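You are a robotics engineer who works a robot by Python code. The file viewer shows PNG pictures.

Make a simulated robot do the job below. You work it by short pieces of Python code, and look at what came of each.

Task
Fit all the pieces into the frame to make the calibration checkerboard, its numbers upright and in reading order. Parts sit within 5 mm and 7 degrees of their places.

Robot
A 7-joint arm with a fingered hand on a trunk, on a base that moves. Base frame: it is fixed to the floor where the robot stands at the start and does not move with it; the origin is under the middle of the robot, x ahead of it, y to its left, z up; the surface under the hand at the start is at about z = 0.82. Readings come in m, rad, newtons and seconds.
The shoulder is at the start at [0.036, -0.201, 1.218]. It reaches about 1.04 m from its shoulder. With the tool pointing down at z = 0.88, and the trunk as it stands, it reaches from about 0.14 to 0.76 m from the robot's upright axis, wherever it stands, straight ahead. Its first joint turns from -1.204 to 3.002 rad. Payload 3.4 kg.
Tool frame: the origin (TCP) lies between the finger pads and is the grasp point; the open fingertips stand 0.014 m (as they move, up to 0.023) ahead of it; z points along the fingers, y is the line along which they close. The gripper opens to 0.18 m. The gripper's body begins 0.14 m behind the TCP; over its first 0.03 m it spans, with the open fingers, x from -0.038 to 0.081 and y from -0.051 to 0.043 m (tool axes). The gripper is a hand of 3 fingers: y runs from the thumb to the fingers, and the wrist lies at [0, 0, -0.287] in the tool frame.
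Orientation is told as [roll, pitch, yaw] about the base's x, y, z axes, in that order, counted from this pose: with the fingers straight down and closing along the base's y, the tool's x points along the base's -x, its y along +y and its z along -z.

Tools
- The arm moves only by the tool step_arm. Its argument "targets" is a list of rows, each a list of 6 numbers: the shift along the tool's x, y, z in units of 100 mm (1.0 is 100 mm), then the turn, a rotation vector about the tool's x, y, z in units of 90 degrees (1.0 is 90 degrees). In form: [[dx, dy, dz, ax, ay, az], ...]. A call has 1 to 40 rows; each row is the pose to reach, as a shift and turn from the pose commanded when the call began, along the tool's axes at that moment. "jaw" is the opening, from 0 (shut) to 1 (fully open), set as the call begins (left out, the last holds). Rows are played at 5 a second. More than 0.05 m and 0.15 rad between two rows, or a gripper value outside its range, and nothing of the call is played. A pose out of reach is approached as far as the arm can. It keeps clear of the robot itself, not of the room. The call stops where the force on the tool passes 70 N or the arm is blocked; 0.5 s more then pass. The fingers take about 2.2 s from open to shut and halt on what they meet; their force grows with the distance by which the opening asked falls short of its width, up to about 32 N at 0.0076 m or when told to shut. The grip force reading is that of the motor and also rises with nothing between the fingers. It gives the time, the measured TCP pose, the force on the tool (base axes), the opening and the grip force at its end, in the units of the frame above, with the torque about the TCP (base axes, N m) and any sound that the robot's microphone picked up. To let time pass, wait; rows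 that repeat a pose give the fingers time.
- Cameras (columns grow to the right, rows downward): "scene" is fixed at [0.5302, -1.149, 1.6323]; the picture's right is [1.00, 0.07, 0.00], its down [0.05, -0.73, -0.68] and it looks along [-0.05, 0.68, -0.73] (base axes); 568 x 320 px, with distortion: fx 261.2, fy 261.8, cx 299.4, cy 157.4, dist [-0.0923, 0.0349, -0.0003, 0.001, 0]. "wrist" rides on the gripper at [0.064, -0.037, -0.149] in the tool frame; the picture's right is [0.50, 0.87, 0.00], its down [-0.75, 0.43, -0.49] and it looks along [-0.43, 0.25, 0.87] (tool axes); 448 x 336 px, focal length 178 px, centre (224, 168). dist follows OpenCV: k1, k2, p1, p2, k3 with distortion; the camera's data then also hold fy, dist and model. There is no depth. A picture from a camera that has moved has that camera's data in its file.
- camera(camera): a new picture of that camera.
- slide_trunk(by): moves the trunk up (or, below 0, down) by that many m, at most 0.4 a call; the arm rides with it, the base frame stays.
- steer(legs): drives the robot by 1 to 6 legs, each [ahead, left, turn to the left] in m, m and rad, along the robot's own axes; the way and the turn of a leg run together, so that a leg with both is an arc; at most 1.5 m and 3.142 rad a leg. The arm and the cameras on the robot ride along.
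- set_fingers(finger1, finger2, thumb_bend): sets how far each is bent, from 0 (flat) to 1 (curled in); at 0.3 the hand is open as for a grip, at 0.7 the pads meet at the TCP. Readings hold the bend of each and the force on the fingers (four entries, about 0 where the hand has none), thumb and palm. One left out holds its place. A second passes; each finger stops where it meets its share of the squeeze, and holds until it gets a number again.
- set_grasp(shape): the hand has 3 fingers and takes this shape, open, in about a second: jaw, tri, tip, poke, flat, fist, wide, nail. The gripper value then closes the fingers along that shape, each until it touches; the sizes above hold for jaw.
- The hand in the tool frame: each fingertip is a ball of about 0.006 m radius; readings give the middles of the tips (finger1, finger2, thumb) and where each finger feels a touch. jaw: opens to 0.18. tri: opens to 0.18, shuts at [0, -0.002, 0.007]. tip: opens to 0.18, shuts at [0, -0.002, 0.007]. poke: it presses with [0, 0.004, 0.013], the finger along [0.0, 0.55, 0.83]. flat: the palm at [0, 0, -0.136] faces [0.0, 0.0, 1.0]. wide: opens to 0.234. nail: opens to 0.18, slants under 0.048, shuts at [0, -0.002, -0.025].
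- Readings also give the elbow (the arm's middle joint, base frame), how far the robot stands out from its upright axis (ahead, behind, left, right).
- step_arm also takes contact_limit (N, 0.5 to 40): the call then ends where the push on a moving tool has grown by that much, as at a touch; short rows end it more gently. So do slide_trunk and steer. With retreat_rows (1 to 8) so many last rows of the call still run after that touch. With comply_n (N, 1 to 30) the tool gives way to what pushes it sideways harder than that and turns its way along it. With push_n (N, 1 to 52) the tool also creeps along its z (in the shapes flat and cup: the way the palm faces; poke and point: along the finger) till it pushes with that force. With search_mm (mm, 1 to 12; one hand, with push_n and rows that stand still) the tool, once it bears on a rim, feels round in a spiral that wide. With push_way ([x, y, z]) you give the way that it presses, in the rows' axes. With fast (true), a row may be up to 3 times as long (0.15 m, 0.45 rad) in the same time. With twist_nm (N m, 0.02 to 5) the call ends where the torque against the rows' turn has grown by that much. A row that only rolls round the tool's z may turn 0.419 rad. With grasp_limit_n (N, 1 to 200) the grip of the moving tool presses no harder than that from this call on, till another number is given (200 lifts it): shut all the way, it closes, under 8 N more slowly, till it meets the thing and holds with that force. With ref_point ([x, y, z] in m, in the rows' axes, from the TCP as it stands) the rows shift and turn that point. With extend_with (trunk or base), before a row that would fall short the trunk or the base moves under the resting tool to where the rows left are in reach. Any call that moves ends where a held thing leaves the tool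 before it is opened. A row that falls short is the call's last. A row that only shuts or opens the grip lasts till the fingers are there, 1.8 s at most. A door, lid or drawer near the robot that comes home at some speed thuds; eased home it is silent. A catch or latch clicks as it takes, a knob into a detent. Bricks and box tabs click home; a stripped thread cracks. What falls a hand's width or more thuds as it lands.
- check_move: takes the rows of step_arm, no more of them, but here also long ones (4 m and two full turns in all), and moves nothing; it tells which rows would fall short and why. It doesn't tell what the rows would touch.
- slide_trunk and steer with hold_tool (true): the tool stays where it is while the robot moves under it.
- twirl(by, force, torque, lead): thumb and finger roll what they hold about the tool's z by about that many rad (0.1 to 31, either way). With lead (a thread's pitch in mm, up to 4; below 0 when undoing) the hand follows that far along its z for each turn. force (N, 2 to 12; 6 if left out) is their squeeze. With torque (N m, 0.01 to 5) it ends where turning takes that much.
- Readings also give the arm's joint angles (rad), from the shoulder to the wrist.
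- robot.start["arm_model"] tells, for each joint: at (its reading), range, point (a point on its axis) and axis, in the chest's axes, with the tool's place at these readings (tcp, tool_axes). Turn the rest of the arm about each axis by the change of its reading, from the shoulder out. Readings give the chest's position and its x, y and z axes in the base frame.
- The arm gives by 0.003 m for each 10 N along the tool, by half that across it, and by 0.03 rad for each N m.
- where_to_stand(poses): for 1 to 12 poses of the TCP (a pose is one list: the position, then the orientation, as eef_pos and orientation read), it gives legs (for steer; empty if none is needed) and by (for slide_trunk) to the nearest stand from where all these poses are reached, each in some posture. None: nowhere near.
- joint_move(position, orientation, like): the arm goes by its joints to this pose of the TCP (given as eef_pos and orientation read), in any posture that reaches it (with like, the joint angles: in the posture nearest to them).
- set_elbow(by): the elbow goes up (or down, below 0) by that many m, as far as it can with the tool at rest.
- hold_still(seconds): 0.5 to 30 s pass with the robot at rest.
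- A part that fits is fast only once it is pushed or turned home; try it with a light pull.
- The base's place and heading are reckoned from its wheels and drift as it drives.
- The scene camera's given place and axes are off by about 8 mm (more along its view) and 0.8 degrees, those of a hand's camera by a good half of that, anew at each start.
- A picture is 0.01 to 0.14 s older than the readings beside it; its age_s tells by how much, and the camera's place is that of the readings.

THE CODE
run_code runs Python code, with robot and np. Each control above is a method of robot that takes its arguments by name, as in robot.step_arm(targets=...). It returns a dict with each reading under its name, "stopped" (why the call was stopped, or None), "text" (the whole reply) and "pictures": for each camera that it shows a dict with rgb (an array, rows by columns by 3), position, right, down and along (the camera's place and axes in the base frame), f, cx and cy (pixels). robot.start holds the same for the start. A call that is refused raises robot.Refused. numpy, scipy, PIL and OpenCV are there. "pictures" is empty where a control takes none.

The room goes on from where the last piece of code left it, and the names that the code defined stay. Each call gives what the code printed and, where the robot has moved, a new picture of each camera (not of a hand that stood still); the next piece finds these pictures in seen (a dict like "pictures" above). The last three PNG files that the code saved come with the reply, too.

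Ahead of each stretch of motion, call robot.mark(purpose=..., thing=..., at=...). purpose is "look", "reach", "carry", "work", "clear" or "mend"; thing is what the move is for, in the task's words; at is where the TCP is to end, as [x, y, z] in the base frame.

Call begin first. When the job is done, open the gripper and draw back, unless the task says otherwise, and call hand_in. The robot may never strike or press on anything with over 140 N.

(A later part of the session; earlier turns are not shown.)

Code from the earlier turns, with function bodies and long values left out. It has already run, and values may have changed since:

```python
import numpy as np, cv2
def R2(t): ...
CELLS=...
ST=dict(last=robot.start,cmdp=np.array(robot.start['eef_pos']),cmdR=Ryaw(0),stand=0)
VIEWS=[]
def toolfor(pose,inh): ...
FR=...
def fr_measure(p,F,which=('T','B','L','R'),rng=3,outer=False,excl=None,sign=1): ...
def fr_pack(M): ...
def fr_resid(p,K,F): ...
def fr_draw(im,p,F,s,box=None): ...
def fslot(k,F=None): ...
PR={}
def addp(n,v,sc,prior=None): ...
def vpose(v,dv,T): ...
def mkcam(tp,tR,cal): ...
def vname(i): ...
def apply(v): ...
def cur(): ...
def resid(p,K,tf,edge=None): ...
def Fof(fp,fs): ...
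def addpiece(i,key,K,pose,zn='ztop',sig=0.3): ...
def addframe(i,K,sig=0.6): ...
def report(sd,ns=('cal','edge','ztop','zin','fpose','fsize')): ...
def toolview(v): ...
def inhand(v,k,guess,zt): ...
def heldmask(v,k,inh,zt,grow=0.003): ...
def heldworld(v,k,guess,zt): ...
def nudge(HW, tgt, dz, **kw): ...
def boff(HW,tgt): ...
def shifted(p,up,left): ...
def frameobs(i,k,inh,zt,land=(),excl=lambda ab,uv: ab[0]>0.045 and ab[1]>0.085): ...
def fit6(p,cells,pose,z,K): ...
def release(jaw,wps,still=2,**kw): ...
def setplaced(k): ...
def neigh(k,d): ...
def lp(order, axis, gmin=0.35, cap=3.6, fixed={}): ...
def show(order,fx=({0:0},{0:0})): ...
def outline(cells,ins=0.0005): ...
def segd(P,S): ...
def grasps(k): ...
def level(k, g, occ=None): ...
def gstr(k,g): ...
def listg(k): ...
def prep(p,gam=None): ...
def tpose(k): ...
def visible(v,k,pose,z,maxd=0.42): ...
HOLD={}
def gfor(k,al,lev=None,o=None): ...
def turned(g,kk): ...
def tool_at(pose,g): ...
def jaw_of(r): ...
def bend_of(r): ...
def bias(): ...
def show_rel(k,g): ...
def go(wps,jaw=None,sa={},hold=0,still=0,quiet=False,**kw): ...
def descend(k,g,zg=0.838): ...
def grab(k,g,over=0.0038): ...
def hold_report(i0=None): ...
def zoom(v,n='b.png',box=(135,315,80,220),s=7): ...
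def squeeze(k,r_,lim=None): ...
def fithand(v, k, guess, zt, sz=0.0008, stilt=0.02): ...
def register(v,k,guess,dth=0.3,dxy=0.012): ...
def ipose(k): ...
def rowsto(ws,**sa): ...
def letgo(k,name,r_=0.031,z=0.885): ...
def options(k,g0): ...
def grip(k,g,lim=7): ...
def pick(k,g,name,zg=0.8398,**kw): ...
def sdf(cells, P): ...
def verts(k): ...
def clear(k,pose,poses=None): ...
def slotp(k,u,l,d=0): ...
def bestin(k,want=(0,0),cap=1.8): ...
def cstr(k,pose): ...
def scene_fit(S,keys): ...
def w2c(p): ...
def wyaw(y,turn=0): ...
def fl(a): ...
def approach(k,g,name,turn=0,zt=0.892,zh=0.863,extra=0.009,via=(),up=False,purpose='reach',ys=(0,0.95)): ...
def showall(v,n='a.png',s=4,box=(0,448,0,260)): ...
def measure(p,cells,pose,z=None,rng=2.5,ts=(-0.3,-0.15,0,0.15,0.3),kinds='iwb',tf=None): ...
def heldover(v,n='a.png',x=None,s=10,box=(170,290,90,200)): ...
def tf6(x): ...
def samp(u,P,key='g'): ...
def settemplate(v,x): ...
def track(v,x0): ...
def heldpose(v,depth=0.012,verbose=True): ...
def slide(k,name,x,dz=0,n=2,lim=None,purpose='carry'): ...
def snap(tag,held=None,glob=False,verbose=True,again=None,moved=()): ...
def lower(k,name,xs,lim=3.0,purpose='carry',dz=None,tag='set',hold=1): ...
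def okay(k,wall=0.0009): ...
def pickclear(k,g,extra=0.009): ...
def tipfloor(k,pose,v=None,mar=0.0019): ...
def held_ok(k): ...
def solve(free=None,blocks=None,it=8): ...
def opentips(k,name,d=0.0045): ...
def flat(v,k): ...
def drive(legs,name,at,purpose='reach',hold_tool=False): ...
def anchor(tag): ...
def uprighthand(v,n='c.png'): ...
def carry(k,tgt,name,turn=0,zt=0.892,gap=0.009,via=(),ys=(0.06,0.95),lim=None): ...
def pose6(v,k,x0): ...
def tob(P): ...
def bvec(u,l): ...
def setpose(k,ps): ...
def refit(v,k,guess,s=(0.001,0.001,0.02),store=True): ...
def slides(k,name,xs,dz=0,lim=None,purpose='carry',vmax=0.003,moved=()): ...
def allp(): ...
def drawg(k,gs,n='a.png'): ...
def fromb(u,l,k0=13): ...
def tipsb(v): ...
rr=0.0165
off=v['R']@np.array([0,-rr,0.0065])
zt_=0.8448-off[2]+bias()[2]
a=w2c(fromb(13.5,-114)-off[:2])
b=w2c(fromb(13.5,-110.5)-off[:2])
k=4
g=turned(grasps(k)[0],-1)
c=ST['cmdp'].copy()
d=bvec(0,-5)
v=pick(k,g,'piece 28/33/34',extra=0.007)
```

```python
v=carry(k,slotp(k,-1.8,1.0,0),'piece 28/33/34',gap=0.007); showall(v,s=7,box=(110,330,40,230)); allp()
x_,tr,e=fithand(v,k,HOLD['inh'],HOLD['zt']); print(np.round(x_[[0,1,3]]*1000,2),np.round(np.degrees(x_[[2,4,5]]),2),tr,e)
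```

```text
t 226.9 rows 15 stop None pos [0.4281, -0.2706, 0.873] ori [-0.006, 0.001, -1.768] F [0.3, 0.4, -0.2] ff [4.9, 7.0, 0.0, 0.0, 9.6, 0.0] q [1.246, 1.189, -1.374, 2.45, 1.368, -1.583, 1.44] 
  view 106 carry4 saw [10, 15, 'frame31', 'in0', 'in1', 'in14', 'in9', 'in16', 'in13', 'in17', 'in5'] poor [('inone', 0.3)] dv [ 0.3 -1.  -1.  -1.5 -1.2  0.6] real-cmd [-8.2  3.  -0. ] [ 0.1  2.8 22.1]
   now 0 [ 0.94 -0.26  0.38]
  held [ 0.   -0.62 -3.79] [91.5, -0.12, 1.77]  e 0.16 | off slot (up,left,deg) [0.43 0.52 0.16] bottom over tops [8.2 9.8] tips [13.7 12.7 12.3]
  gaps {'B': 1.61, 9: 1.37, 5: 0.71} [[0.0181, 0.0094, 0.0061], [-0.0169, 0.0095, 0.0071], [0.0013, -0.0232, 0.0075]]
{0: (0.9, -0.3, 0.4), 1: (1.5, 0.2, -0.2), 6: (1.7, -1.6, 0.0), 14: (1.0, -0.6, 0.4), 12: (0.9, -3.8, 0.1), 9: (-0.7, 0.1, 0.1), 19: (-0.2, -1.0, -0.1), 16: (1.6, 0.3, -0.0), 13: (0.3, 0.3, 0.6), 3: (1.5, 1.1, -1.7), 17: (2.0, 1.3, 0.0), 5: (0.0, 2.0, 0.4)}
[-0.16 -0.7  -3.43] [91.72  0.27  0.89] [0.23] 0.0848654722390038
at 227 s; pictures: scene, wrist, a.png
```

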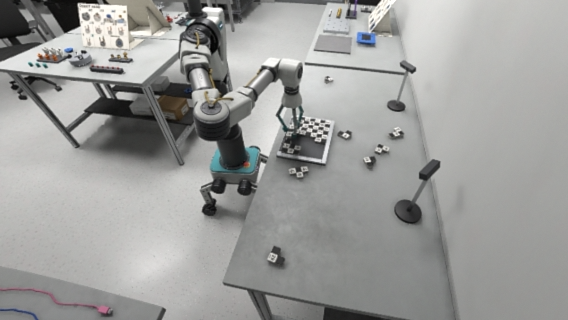

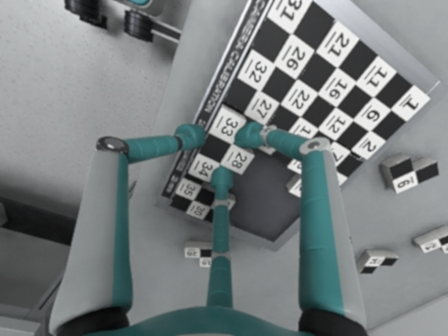

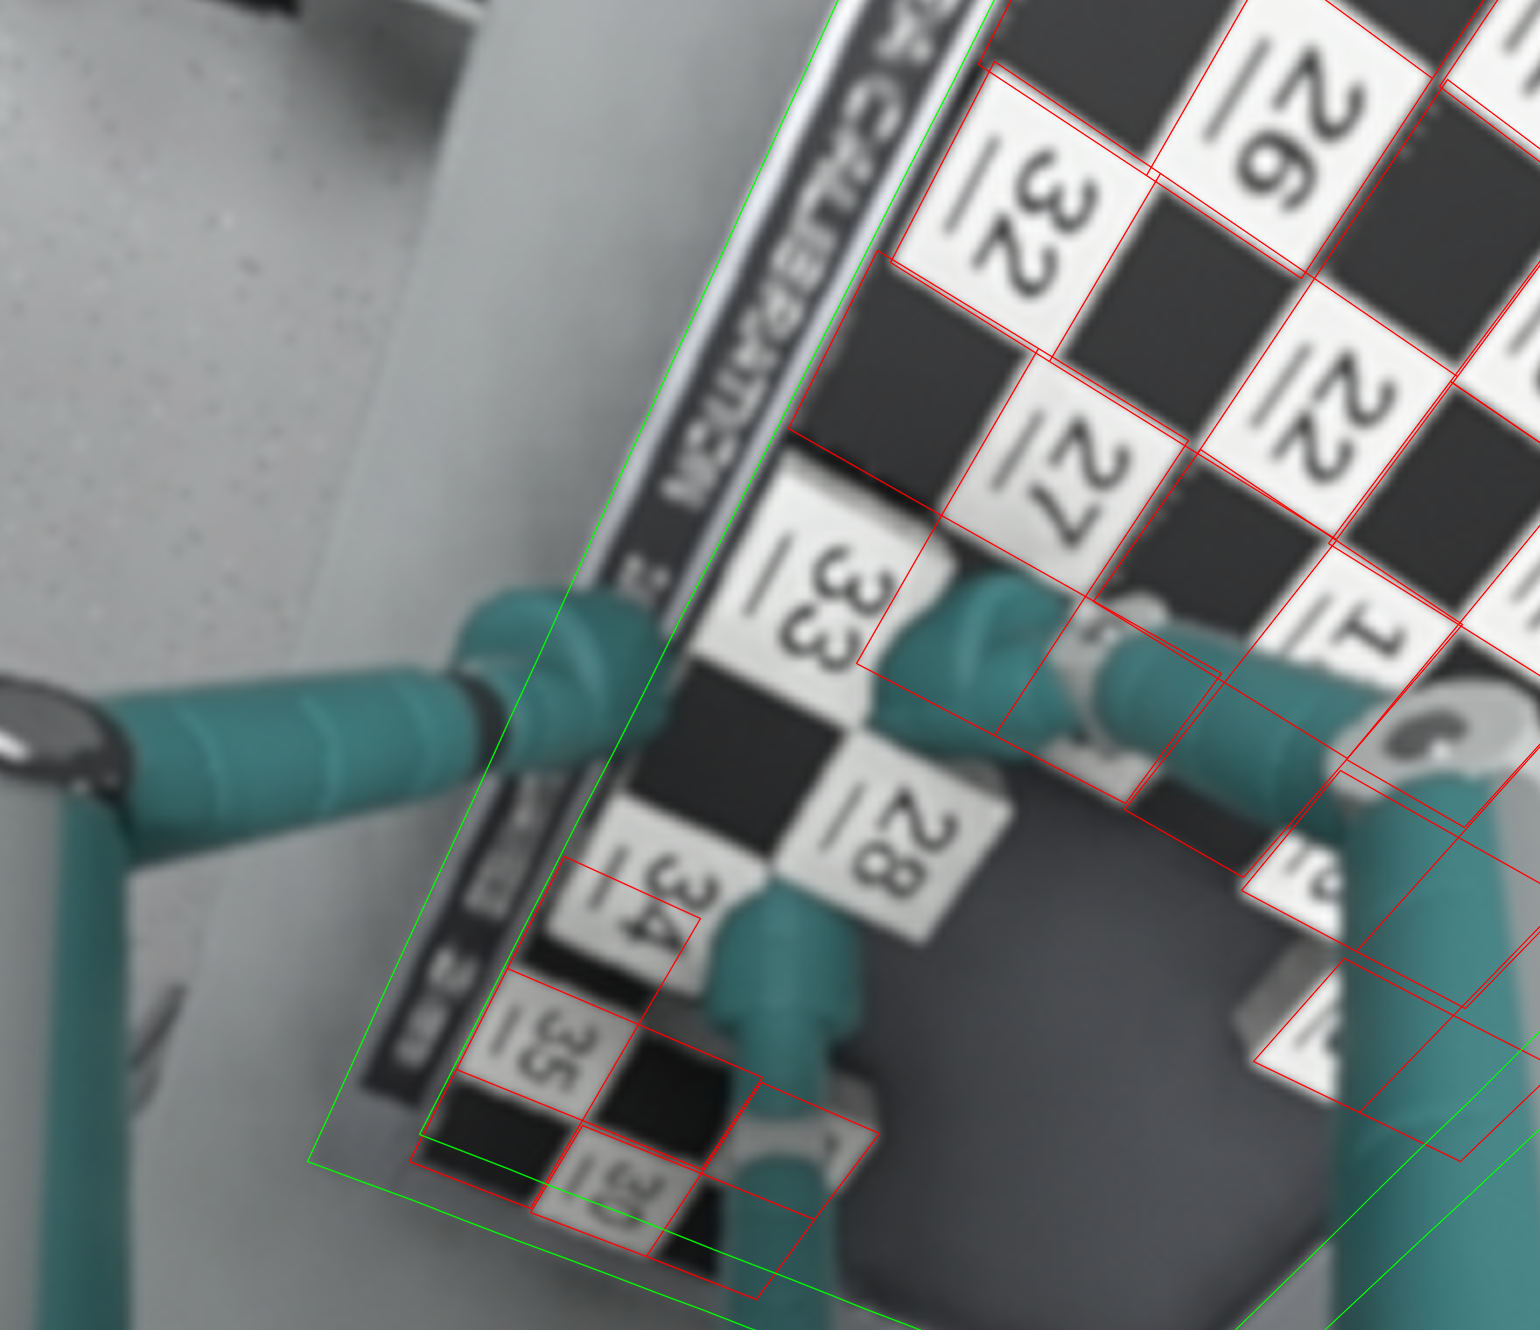

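```python
v=lower(k,'piece 28/33/34',[(-1.6,1.0,0)],dz=0.0119,lim=2.5); zoom(v)
```

```text
t 228.5 rows 6 stop None pos [0.4282, -0.2719, 0.8603] ori [-0.005, 0.003, -1.775] F [0.5, 0.2, 0.3] ff [5.1, 7.2, 0.0, 0.0, 9.6, 0.0] q [1.22, 1.189, -1.388, 2.447, 1.333, -1.564, 1.447] 
  view 107 set4 saw [10, 15, 'frame29', 'in0', 'in1', 'in14', 'in9', 'in16', 'in13', 'in17', 'in5'] poor [('inone', 0.31)] dv [-0.3 -0.4 -0.3 -2.2 -0.8 -0.3] real-cmd [-7.8  1.7 -0.2] [ 0.6  3.  16. ]
  held [ 0.01 -0.62 -3.84] [91.51, -0.14, 1.77]  e 0.16 | off slot (up,left,deg) [-0.92 -0.18 -0.33] bottom over tops [-3.9 -2.3] tips [1.7 0.7 0.3]
  gaps {'B': 0.16, 9: 0.65, 5: 1.72}
at 229 s; pictures: scene, wrist, b.png
```

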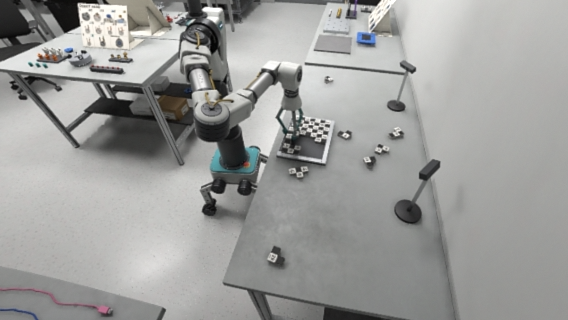

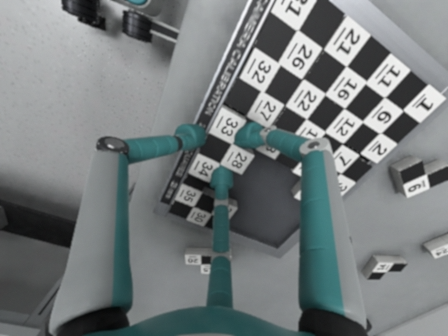

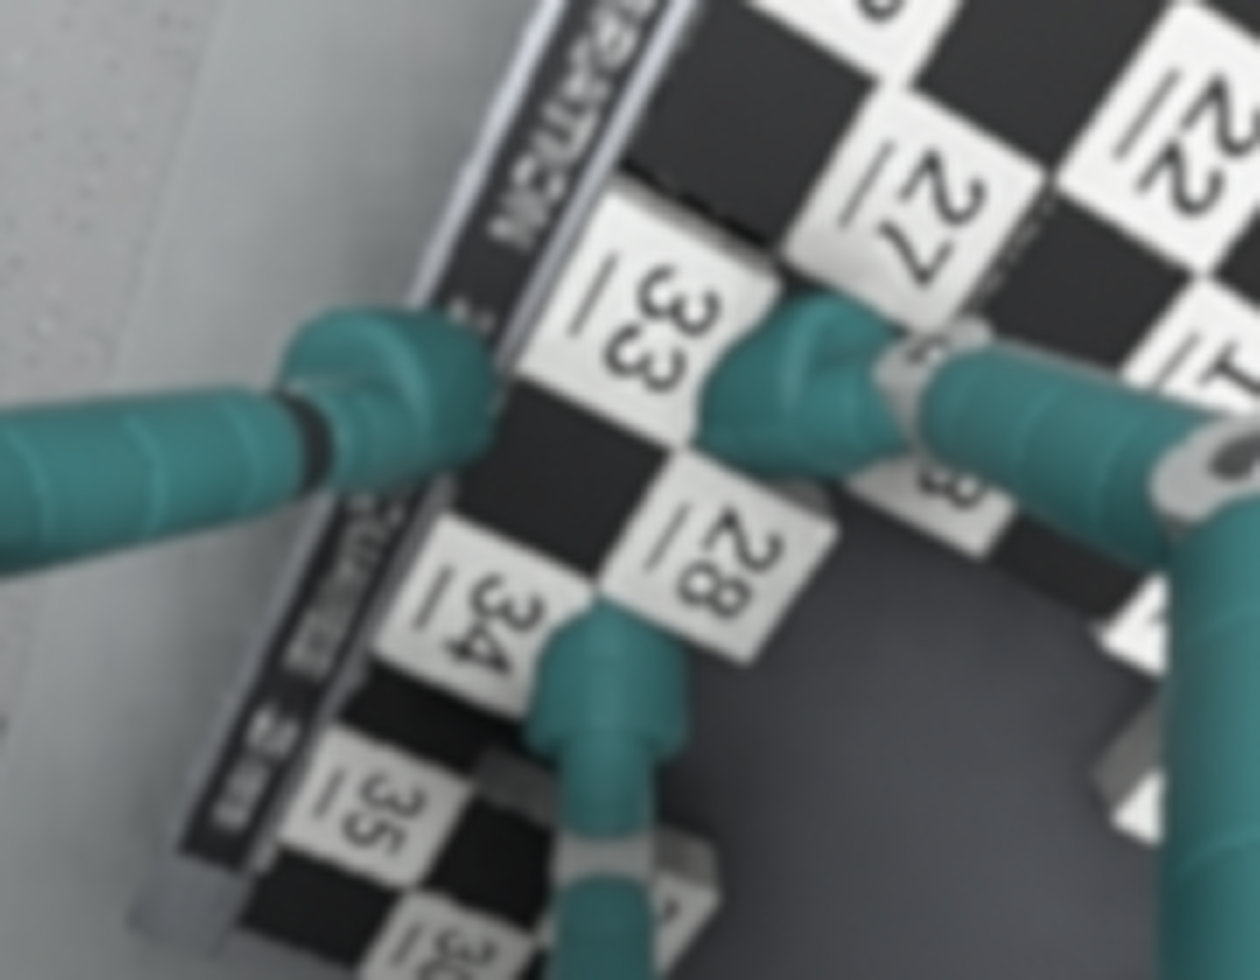

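```python
v=slides(k,'piece 28/33/34',[(1.6,2.3,0)],dz=0,lim=3); allp()
```

```text
t 229.7 rows 3 stop None pos [0.4305, -0.2705, 0.8603] ori [-0.007, 0.004, -1.764] F [-0.5, 0.4, -0.6] ff [5.0, 7.1, 0.0, 0.0, 9.7, 0.0] q [1.223, 1.178, -1.386, 2.438, 1.337, -1.567, 1.436] 
  view 108 slide4 saw [10, 15, 'frame32', 'inone', 'in0', 'in14', 'in9', 'in16', 'in13', 'in17', 'in5'] poor [] dv [-0.   0.5 -0.4 -2.2 -2.2 -2.2] real-cmd [-7.8  1.6  0.1] [ 1.9  4.5 19.4]
  held [ 0.08 -0.63 -3.9 ] [91.41, -0.31, 1.87]  e 0.17 | off slot (up,left,deg) [1.58 2.08 0.09] bottom over tops [-3.7 -2.1] tips [2.  1.  0.6]
  gaps {'B': 2.81, 9: 2.97, 5: -0.46}
{0: (0.9, -0.2, 0.3), 1: (1.5, 0.2, -0.2), 6: (1.7, -1.6, 0.0), 14: (1.0, -0.6, 0.4), 12: (0.9, -3.8, 0.1), 9: (-0.7, 0.1, 0.0), 19: (-0.2, -1.0, -0.1), 16: (1.6, 0.3, 0.0), 13: (0.3, 0.3, 0.5), 3: (1.5, 1.1, -1.7), 17: (2.0, 1.3, 0.1), 5: (0.1, 2.0, 0.3)}
at 230 s; pictures: scene, wrist
```

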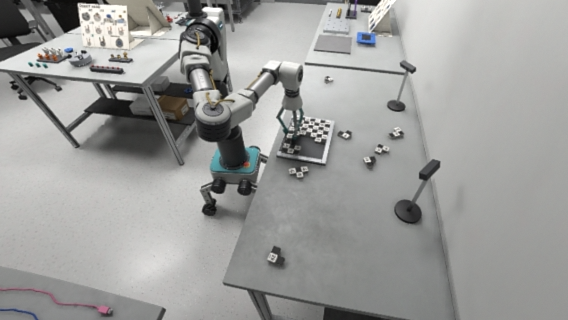

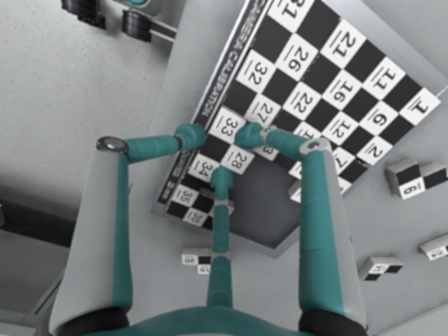

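```python
if okay(k,wall=0.0015): v=opentips(k,'piece 28/33/34'); print(flat(v,k)); allp(); showall(v,s=7,box=(110,330,40,230))
listg(18); options(18,grasps(18)[0]); print(tpose(18)); bestin(18,(1,1))
```

```text
t 230.7 opened [19.4 19.4 23.2] [24.2 23.8 29.2] [0.0, 0.0, 0.1, 0.0, 0.0, 0.0] None 
  view 109 after4 saw [10, 15, 'frame30', 'inone', 'in0', 'in14', 'in9', 'in16', 'in13', 'in17', 'in5', 'in4'] poor [('in3', 9)] dv [ 0.   0.5 -0.5 -1.9 -1.1 -1.5] real-cmd [-7.5  1.8  0.3] [ 2.1  4.3 19.6]
   now 5 [0.62 1.83 0.47]
   now 4 [1.66 1.13 1.86]
  before [1.58 2.08 0.09] after [1.66 1.13 1.86] {'B': 1.76, 9: 1.49, 5: 0.61}
flat 4: dz -0.3 tilt [0.2 0.2] e 0.10/0.08 n 49
{0: (0.9, -0.2, 0.3), 1: (1.5, 0.2, -0.2), 6: (1.7, -1.6, 0.0), 14: (1.0, -0.6, 0.3), 12: (0.9, -3.8, 0.1), 9: (-0.7, 0.1, 0.0), 19: (-0.2, -1.0, -0.1), 16: (1.6, 0.4, 0.0), 13: (0.3, 0.3, 0.5), 3: (1.5, 1.1, -1.7), 17: (2.0, 1.3, 0.1), 5: (0.6, 1.8, 0.5), 4: (1.7, 1.1, 1.9)}
18 al 15 o [-6. -6.] r [20.  20.8 20. ] ob [15.  5. 15.] cd 20 m 6 q 1.6 lev [2, 0, 2]
18 al 0 o [-8. -1.] r [20.  19.6 24.4] ob [30.  5.  0.] cd 12 m 4 q 3.7 lev [2, 0, 2]
18 al 30 o [-1. -8.] r [24.4 19.6 20. ] ob [ 0.  5. 30.] cd 12 m 4 q 3.7 lev [2, 0, 2]
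 kk -1 pick yaw -122 place yaw -114 turn1 -21 turn2 8
 kk 0 pick yaw -2 place yaw 6 turn1 99 turn2 8
 kk 1 pick yaw 118 place yaw 126 turn1 -141 turn2 8
[ 0.42259343 -0.82492644 -0.29847489]
  best way in [4.21 0.77 0.03] {9: 1.67, 19: 2.72, 4: 1.67}
at 231 s; pictures: scene, wrist, a.png
```

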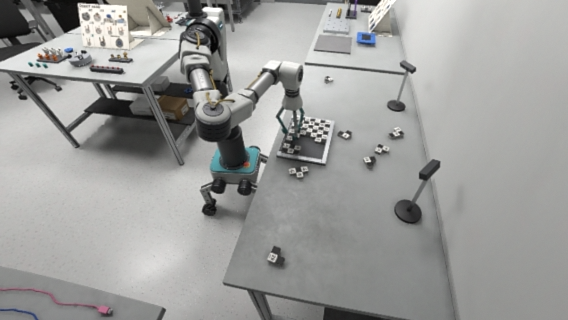

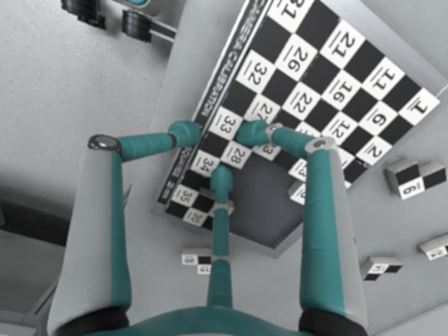

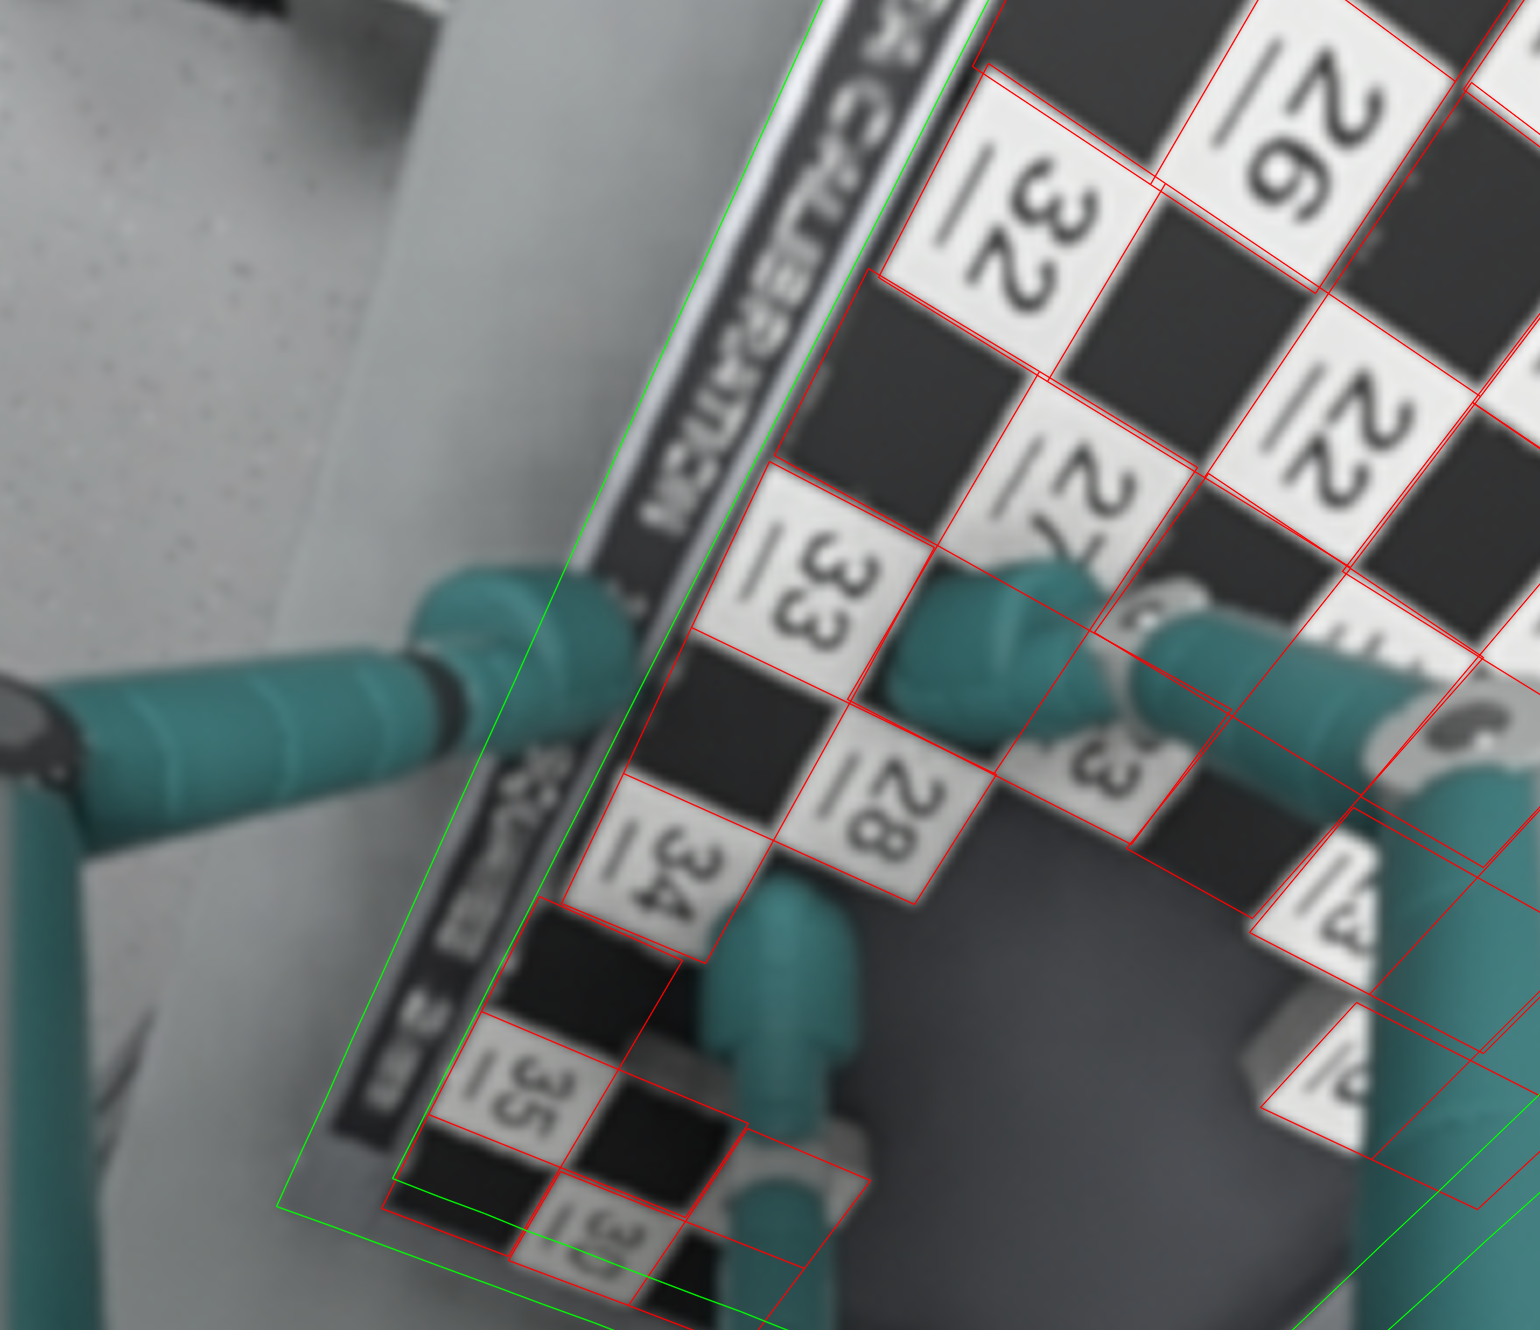

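```python
k=18; g=turned(grasps(k)[0],-1); print(pickclear(k,g),g['rr'])
v=pick(k,g,'piece 29',up=True)
if held_ok(k): uprighthand(v)
```

```text
{} [0.0208 0.02   0.02  ]
t 234.9 rows 17 stop None pos [0.413, -0.8335, 0.8607] ori [-0.011, 0.005, -2.14] F [-0.4, 0.9, 0.1] ff [0.1, 0.0, 0.0, 0.1, 0.0, 0.0] q [1.168, 1.477, -1.255, 1.112, 1.592, -1.438, 0.195] 
  view 110 hover18 saw [18] poor [] dv [-0.2  0.2 -0.  -0.   0.2  0. ] real-cmd [ 0.5  1.4 -1.9] [ 8.7  7.1 23. ]
  tool off grasp pose mm [0.7 0.5] deg 0.1 z 0.8608
t 236.1 rows 3 stop None pos [0.4132, -0.834, 0.839] ori [-0.005, 0.001, -2.15] F [0.5, -0.3, -0.3] ff [0.0, 0.0, 0.1, 0.0, 0.1, 0.0] q [1.129, 1.468, -1.267, 1.105, 1.607, -1.384, 0.201] 
  view 111 down18 saw [18] poor [] dv [-0.3  0.3  0.8 -0.2  0.2  0.1] real-cmd [ 1.4  1.8 -1.4] [ 2.6  4.2 16.3]
  tool off grasp pose mm [0.9 0.4] deg -0.3 z 0.8403
t 237.3 grip 6.5 [5.9, 5.8, 0.0, 0.0, 5.4, 0.0] open 0.0309 tips [[0.018, 0.0105, 0.0068], [-0.0171, 0.0098, 0.0067], [-0.0003, -0.0192, 0.006]] touch [[0.0152, 0.0078, 0.0072], [-0.0138, 0.0095, 0.006], [0.0015, -0.0143, 0.0058]] r [20.8 19.7 19.2] F [-0.4, -0.9, 0.4]
  view 112 grip18 saw [] poor [] dv [0. 0. 0. 0. 0. 0.] real-cmd [ 1.7  1.7 -2.5] [ 3.5  4.7 16.5]
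  in hand [-7.19  4.65] 106.89 e 0.091 | 6dof [-7.19  4.63 -5.18] [106.89  -0.5    0.43] 0.079 zt -5.3 n 32 moved [-0.6  1.   1.6]
  held [-7.15  4.72 -5.34] [106.68, -0.61, 0.45] [ 1.09 -0.49] e 0.08 | off slot (up,left,deg) [  61.64 -509.58   -6.57] bottom over tops [-25.2 -24.7] tips [-19.2 -19.1 -18.4]
at 237 s; pictures: scene, wrist, c.png
```

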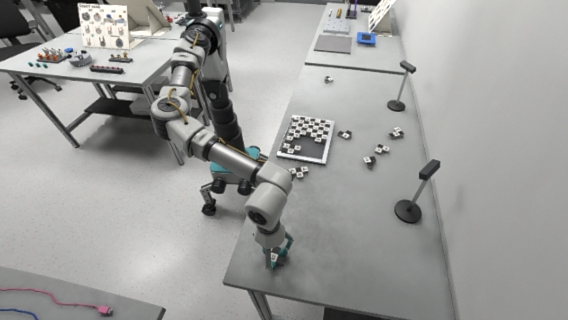

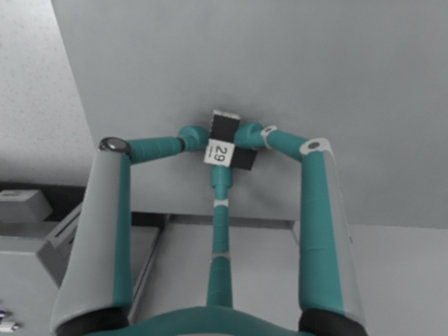

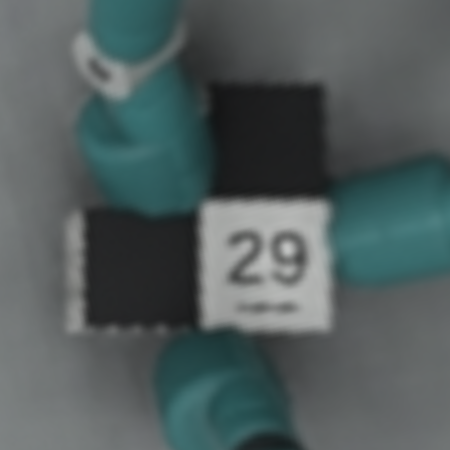

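```python
def w2c(p):
    p=np.asarray(p,float); vs=[u for u in VIEWS if u['stand']==ST['stand'] and 'cmdp' in u and 'P' in u]
    ds=np.array([np.linalg.norm(u['P'][:2]-p[:2]) for u in vs])
    if ds[-1]<0.09 and ds[-1]<ds.min()+0.08: vs=vs[-1:]; w=np.ones(1)
    else: w=np.exp(-((ds-ds.min())/0.06)**2); w/=w.sum()
    out=0
    for u,wi in zip(vs,w):
        d=p-u['P'][:len(p)]; d[:2]=R2(-PR['T%d'%u['stand']][2])@d[:2]; out=out+wi*(u['cmdp'][:len(p)]+d)
    return out
v=carry(k,slotp(k,5.5,0.8,0),'piece 29',gap=0.007); showall(v,s=7,box=(110,330,40,230)); allp()
x_,tr,e=fithand(v,k,HOLD['inh'],HOLD['zt']); print(np.round(x_[[0,1,3]]*1000,2),np.round(np.degrees(x_[[2,4,5]]),2),tr,e)
```

```text
t 241.5 rows 16 stop None pos [0.4458, -0.3219, 0.8726] ori [-0.007, 0.005, -2.036] F [-1.0, -0.3, 0.4] ff [6.4, 5.5, 0.0, 0.0, 4.4, 0.1] q [1.251, 1.278, -1.356, 2.372, 1.4, -1.546, 1.546] 
  view 113 carry18 saw [11, 'frame21', 'in0', 'in1', 'in6', 'in12', 'in9', 'in3', 'in5'] poor [(15, 0.14, np.float64(0.11)), ('in4', 0.34)] dv [ 0.6 -0.2 -0.4 -1.5  0.2 -1.2] real-cmd [-6.5  2.3  0. ] [ 4.6  4.4 15.2]
  held [-7.32  4.81 -5.61] [106.46, -0.37, -0.17]  e 0.08 | off slot (up,left,deg) [ 6.44  0.94 -0.28] bottom over tops [7.4 7.9] tips [13.7 13.8 14.5]
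  gaps {9: 1.89, 19: 2.83, 4: 1.46} [[0.018, 0.0105, 0.0068], [-0.0171, 0.0098, 0.0067], [-0.0003, -0.0192, 0.006]]
{0: (0.9, -0.2, 0.3), 1: (1.5, 0.2, -0.2), 6: (1.7, -1.6, -0.0), 14: (1.0, -0.6, 0.3), 12: (0.9, -3.8, 0.1), 9: (-0.7, 0.1, -0.0), 19: (-0.2, -1.0, -0.1), 16: (1.6, 0.4, 0.0), 13: (0.3, 0.3, 0.5), 3: (1.5, 1.1, -1.7), 17: (2.0, 1.3, 0.1), 5: (0.6, 1.9, 0.3), 4: (1.7, 1.1, 1.9)}
[-7.5   4.63 -5.03] [106.48  -0.73   0.35] [0.09 0.59] 0.08775233867264698
at 242 s; pictures: scene, wrist, a.png
```

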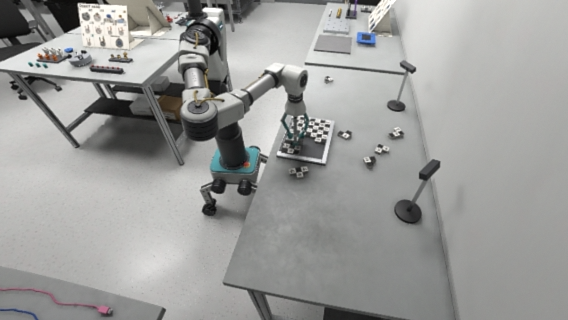

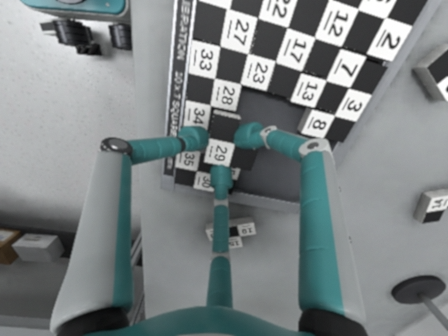

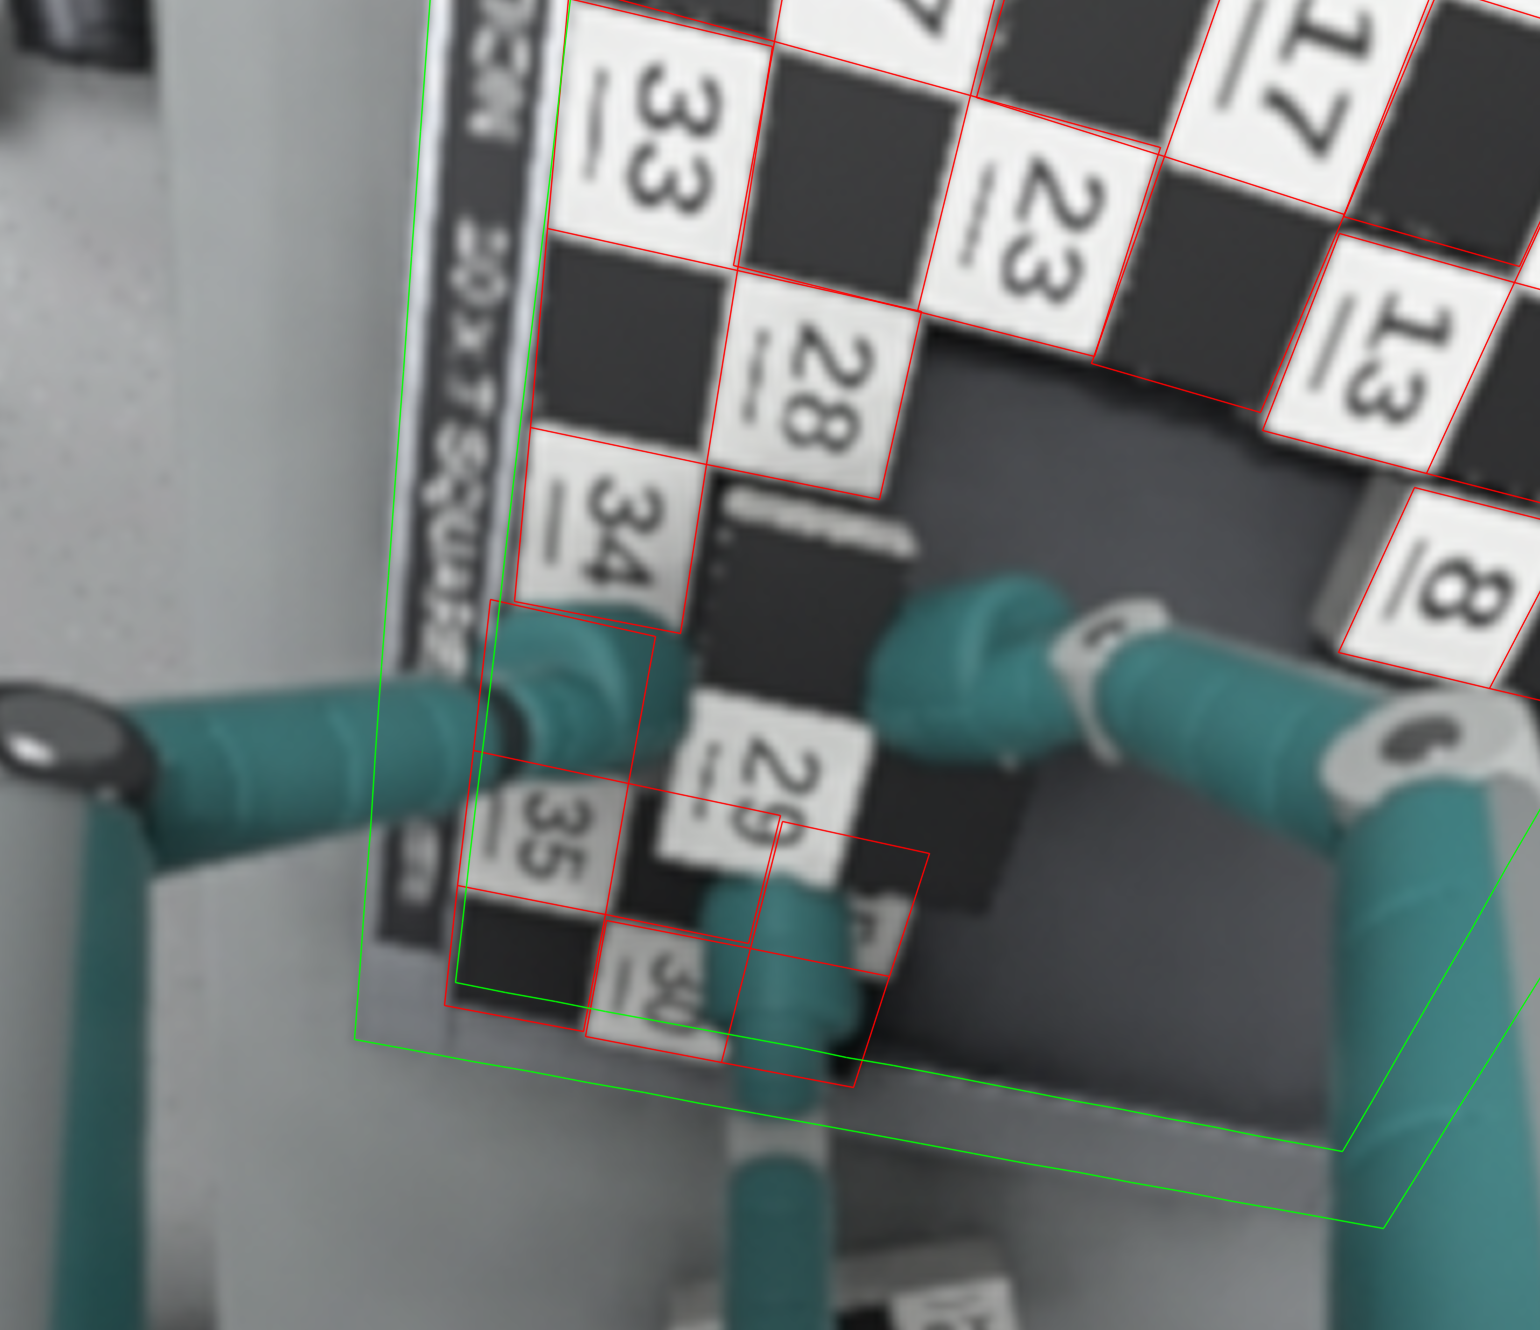

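```python
v=lower(k,'piece 29',[(6.2,0.8,0),(0.2,-1.0,0)],dz=0.0115,lim=2.8); refit(v,4,(0.6,1.1,0.5)); allp(); zoom(v)
```

```text
t 243.4 rows 7 stop None pos [0.4393, -0.3234, 0.8605] ori [-0.007, 0.006, -2.025] F [0.8, -0.2, -0.2] ff [7.0, 5.2, 0.1, 0.0, 4.6, 0.0] q [1.223, 1.29, -1.368, 2.384, 1.37, -1.524, 1.539] 
  view 114 set18 saw ['frame19', 'in0', 'in1', 'in6', 'in12', 'in9', 'in3', 'in5', 'in4'] poor [(15, 0.12, np.float64(0.1))] dv [ 0.8  0.1  0.  -1.6  0.2 -2.1] real-cmd [-6.6  2.3 -0. ] [ 6.   4.8 18.8]
   now 4 [ 0.59  1.05 -0.68]
  held [-7.11  4.7  -5.05] [106.37, 0.57, 1.23]  e 0.06 | off slot (up,left,deg) [ 0.18 -1.04  0.11] bottom over tops [-3.8 -2.7] tips [2.7 3.6 1.9]
  gaps {9: -0.13, 19: 0.92, 4: 0.72}
refit 4 [ 0.58  1.05 -0.76] n 46 e 0.29 sd [0.06 0.05 0.15]
{0: (0.9, -0.2, 0.4), 1: (1.5, 0.2, -0.2), 6: (1.7, -1.7, -0.0), 14: (1.0, -0.6, 0.3), 12: (0.9, -3.8, 0.1), 9: (-0.7, 0.1, 0.0), 19: (-0.2, -1.0, -0.1), 16: (1.6, 0.4, 0.0), 13: (0.3, 0.3, 0.5), 3: (1.5, 1.1, -1.7), 17: (2.0, 1.3, 0.1), 5: (0.6, 1.9, 0.3), 4: (0.6, 1.0, -0.8)}
at 243 s; pictures: scene, wrist, b.png
```

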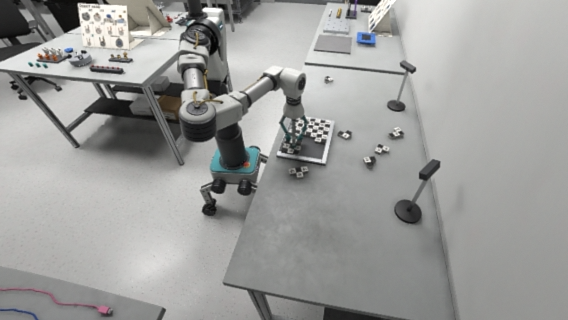

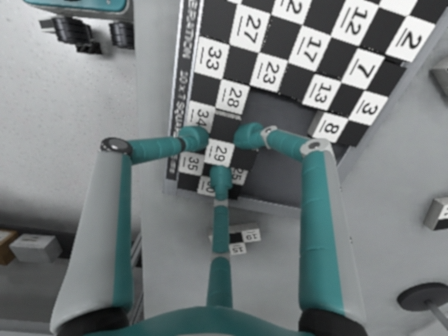

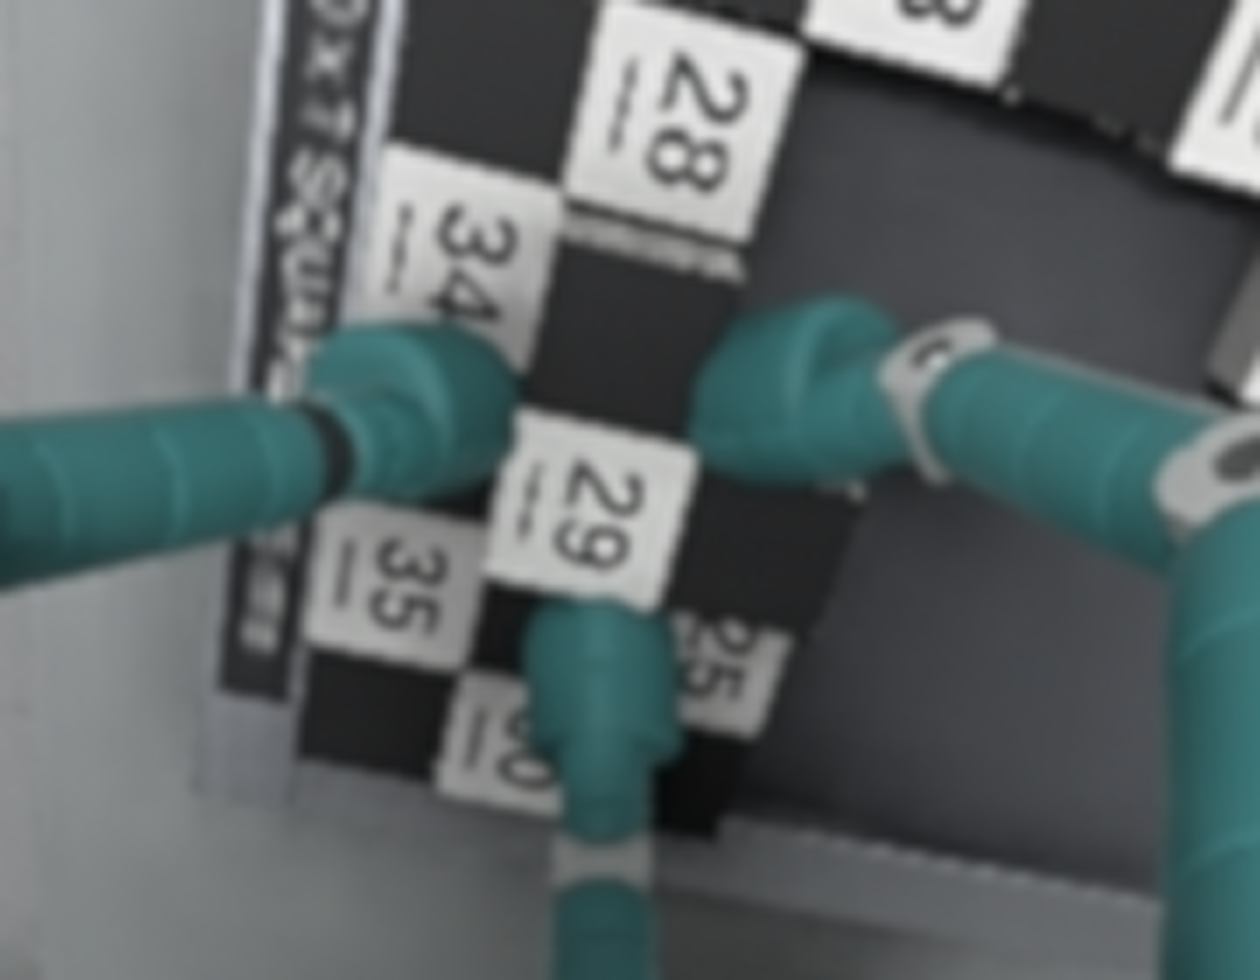

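```python
if okay(k,wall=0.0015): v=opentips(k,'piece 29'); print(flat(v,k)); allp(); showall(v,s=7,box=(110,330,40,230))
for o in (2,7,15,10,8,11):
    print(tpose(o)[:2],np.degrees(tpose(o)[2])); listg(o); options(o,grasps(o)[0])
print(ST['last']['robot x, y, heading'],PR['T3'],ST['cmdp'],ST['last']['joint angles'])
```

```text
t 244.3 opened [20.3 19.6 18.6] [27.7 25.  23.9] [0.1, 0.0, 0.0, 0.0, 0.0, 0.0] None 
  view 115 after18 saw ['frame19', 'in0', 'in1', 'in6', 'in12', 'in9', 'in3', 'in5', 'in18'] poor [(15, 0.12, np.float64(0.11)), ('in4', 0.31)] dv [ 0.7  0.2 -0.1 -2.  -1.1 -2.4] real-cmd [-6.5  2.3  0.1] [ 5.6  3.6 18.6]
   now 18 [-0.41  2.08 -0.26]
  before [ 0.18 -1.04  0.11] after [-0.41  2.08 -0.26] {9: 1.14, 19: 3.95, 4: -0.41}
flat 18: dz 0.6 tilt [1.  1.3] e 0.08/0.06 n 17
{0: (0.9, -0.2, 0.4), 1: (1.5, 0.2, -0.3), 6: (1.7, -1.7, -0.0), 14: (1.0, -0.6, 0.3), 12: (0.9, -3.8, 0.1), 9: (-0.6, 0.0, -0.0), 19: (-0.2, -1.0, -0.1), 16: (1.6, 0.4, 0.0), 13: (0.3, 0.3, 0.5), 3: (1.5, 1.2, -1.7), 17: (2.0, 1.3, 0.1), 5: (0.6, 2.0, 0.3), 4: (0.6, 1.0, -0.8), 18: (-0.4, 2.1, -0.3)}
[0.594076   0.25637749] -51.23407204491458
2 al 75 o [6. 6.] r [20.8 20.  20. ] ob [ 5. 15. 15.] cd 20 m 6 q 1.6 lev [0, 2, 1]
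2 al 90 o [1. 8.] r [19.6 20.  24.4] ob [ 5. 30.  0.] cd 12 m 4 q 3.7 lev [0, 2, 1]
2 al 60 o [8. 1.] r [19.6 24.4 20. ] ob [ 5.  0. 30.] cd 12 m 4 q 3.7 lev [0, 2, 1]
 kk -1 pick yaw -96 place yaw -54 turn1 20 turn2 42
 kk 0 pick yaw 24 place yaw 66 turn1 140 turn2 42
 kk 1 pick yaw 144 place yaw -174 turn1 -100 turn2 42
[ 0.91057382 -0.20532873] 23.766396739356164
7 al 105 o [15. -3.] r [20.8 19.6 21.6] ob [15.  5. 15.] cd 21 m -4 q 3.1 lev [1, 0, 1]
7 al 90 o [11. -6.] r [20.  19.2 24.8] ob [30.  5.  0.] cd 12 m -1 q 4.7 lev [1, 0, 1]
7 al 0 o [18.  1.] r [19.6 20.4 24.4] ob [ 5. 30.  0.] cd 13 m -6 q 5.2 lev [0, 1, 1]
7 al 30 o [-22.  -6.] r [26.4 19.2 20. ] ob [ 0. 30. 30.] cd 12 m -12 q 9.6 lev [0, 0, 1]
 kk -1 pick yaw 9 place yaw -24 turn1 125 turn2 -33
 kk 0 pick yaw 129 place yaw 96 turn1 -115 turn2 -33
 kk 1 pick yaw -111 place yaw -144 turn1 5 turn2 -33
[ 0.46958425 -0.47274933] -73.67625140855773
15 al 30 o [1. 0.] r [24.4 19.6 19.6] ob [0. 5. 5.] cd 20 m 10 q 0.5 lev [2, 0, 0]
15 al 15 o [-12.  -6.] r [11.6 32.8 37.2] ob [15.  5. 15.] cd 8 m 7 q 13.0 lev [2, 0, 1]
15 al 45 o [-12.   6.] r [11.6 37.2 32.8] ob [15. 15.  5.] cd 8 m 7 q 13.0 lev [2, 0, 0]
 kk -1 pick yaw -164 place yaw -99 turn1 -47 turn2 65
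 kk 0 pick yaw -44 place yaw 21 turn1 73 turn2 65
 kk 1 pick yaw 76 place yaw 141 turn1 -167 turn2 65
[ 0.6670309  -0.23169834] -124.70102872878704
10 al 75 o [6. 6.] r [20.8 20.  20. ] ob [ 5. 15. 15.] cd 20 m 6 q 1.6 lev [0, 0, 0]
10 al 90 o [1. 8.] r [19.6 20.  24.4] ob [ 5. 30.  0.] cd 12 m 4 q 3.7 lev [0, 0, 0]
10 al 60 o [8. 1.] r [19.6 24.4 20. ] ob [ 5.  0. 30.] cd 12 m 4 q 3.7 lev [0, 0, 0]
 kk -1 pick yaw -170 place yaw -54 turn1 -53 turn2 116
 kk 0 pick yaw -50 place yaw 66 turn1 67 turn2 116
 kk 1 pick yaw 70 place yaw -174 turn1 -173 turn2 116
[ 0.82359384 -0.31590263] -27.71643216590884
8 al 45 o [-6.  6.] r [20.  20.  20.8] ob [15. 15.  5.] cd 20 m 6 q 1.6 lev [2, 2, 0]
8 al 60 o [-8.  1.] r [20.  24.4 19.6] ob [30.  0.  5.] cd 12 m 4 q 3.7 lev [2, 2, 0]
8 al 30 o [-1.  8.] r [24.4 20.  19.6] ob [ 0. 30.  5.] cd 12 m 4 q 3.7 lev [2, 2, 0]
 kk -1 pick yaw -103 place yaw -84 turn1 14 turn2 19
 kk 0 pick yaw 17 place yaw 36 turn1 134 turn2 19
 kk 1 pick yaw 137 place yaw 156 turn1 -106 turn2 19
[ 0.76191738 -0.39521918] -163.02408413424934
11 al 105 o [ 6. -6.] r [20.  20.8 20. ] ob [15.  5. 15.] cd 20 m 6 q 1.6 lev [0, 0, 2]
11 al 90 o [ 1. -8.] r [20.  19.6 24.4] ob [30.  5.  0.] cd 12 m 4 q 3.7 lev [0, 0, 0]
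11 al 0 o [ 8. -1.] r [19.6 20.  24.4] ob [ 5. 30.  0.] cd 12 m 4 q 3.7 lev [0, 2, 0]
11 al 105 o [ 11. -11.] r [14.8 28.  14.8] ob [15.  5. 15.] cd 13 m 4 q 4.6 lev [0, 0, 0]
11 al 90 o [-1. -4.] r [24.8 15.6 26.4] ob [30.  5.  0.] cd 15 m 6 q 5.0 lev [0, 0, 2]
 kk -1 pick yaw -178 place yaw -24 turn1 -62 turn2 154
 kk 0 pick yaw -58 place yaw 96 turn1 58 turn2 154
 kk 1 pick yaw 62 place yaw -144 turn1 178 turn2 154
[0.0239, -0.0255, -0.002] [-0.00346484  0.00587961  0.01195185] [ 0.44413693 -0.32086986  0.86056955] [1.225, 1.29, -1.368, 2.384, 1.37, -1.525, 1.539]
at 244 s; pictures: scene, wrist, a.png
```

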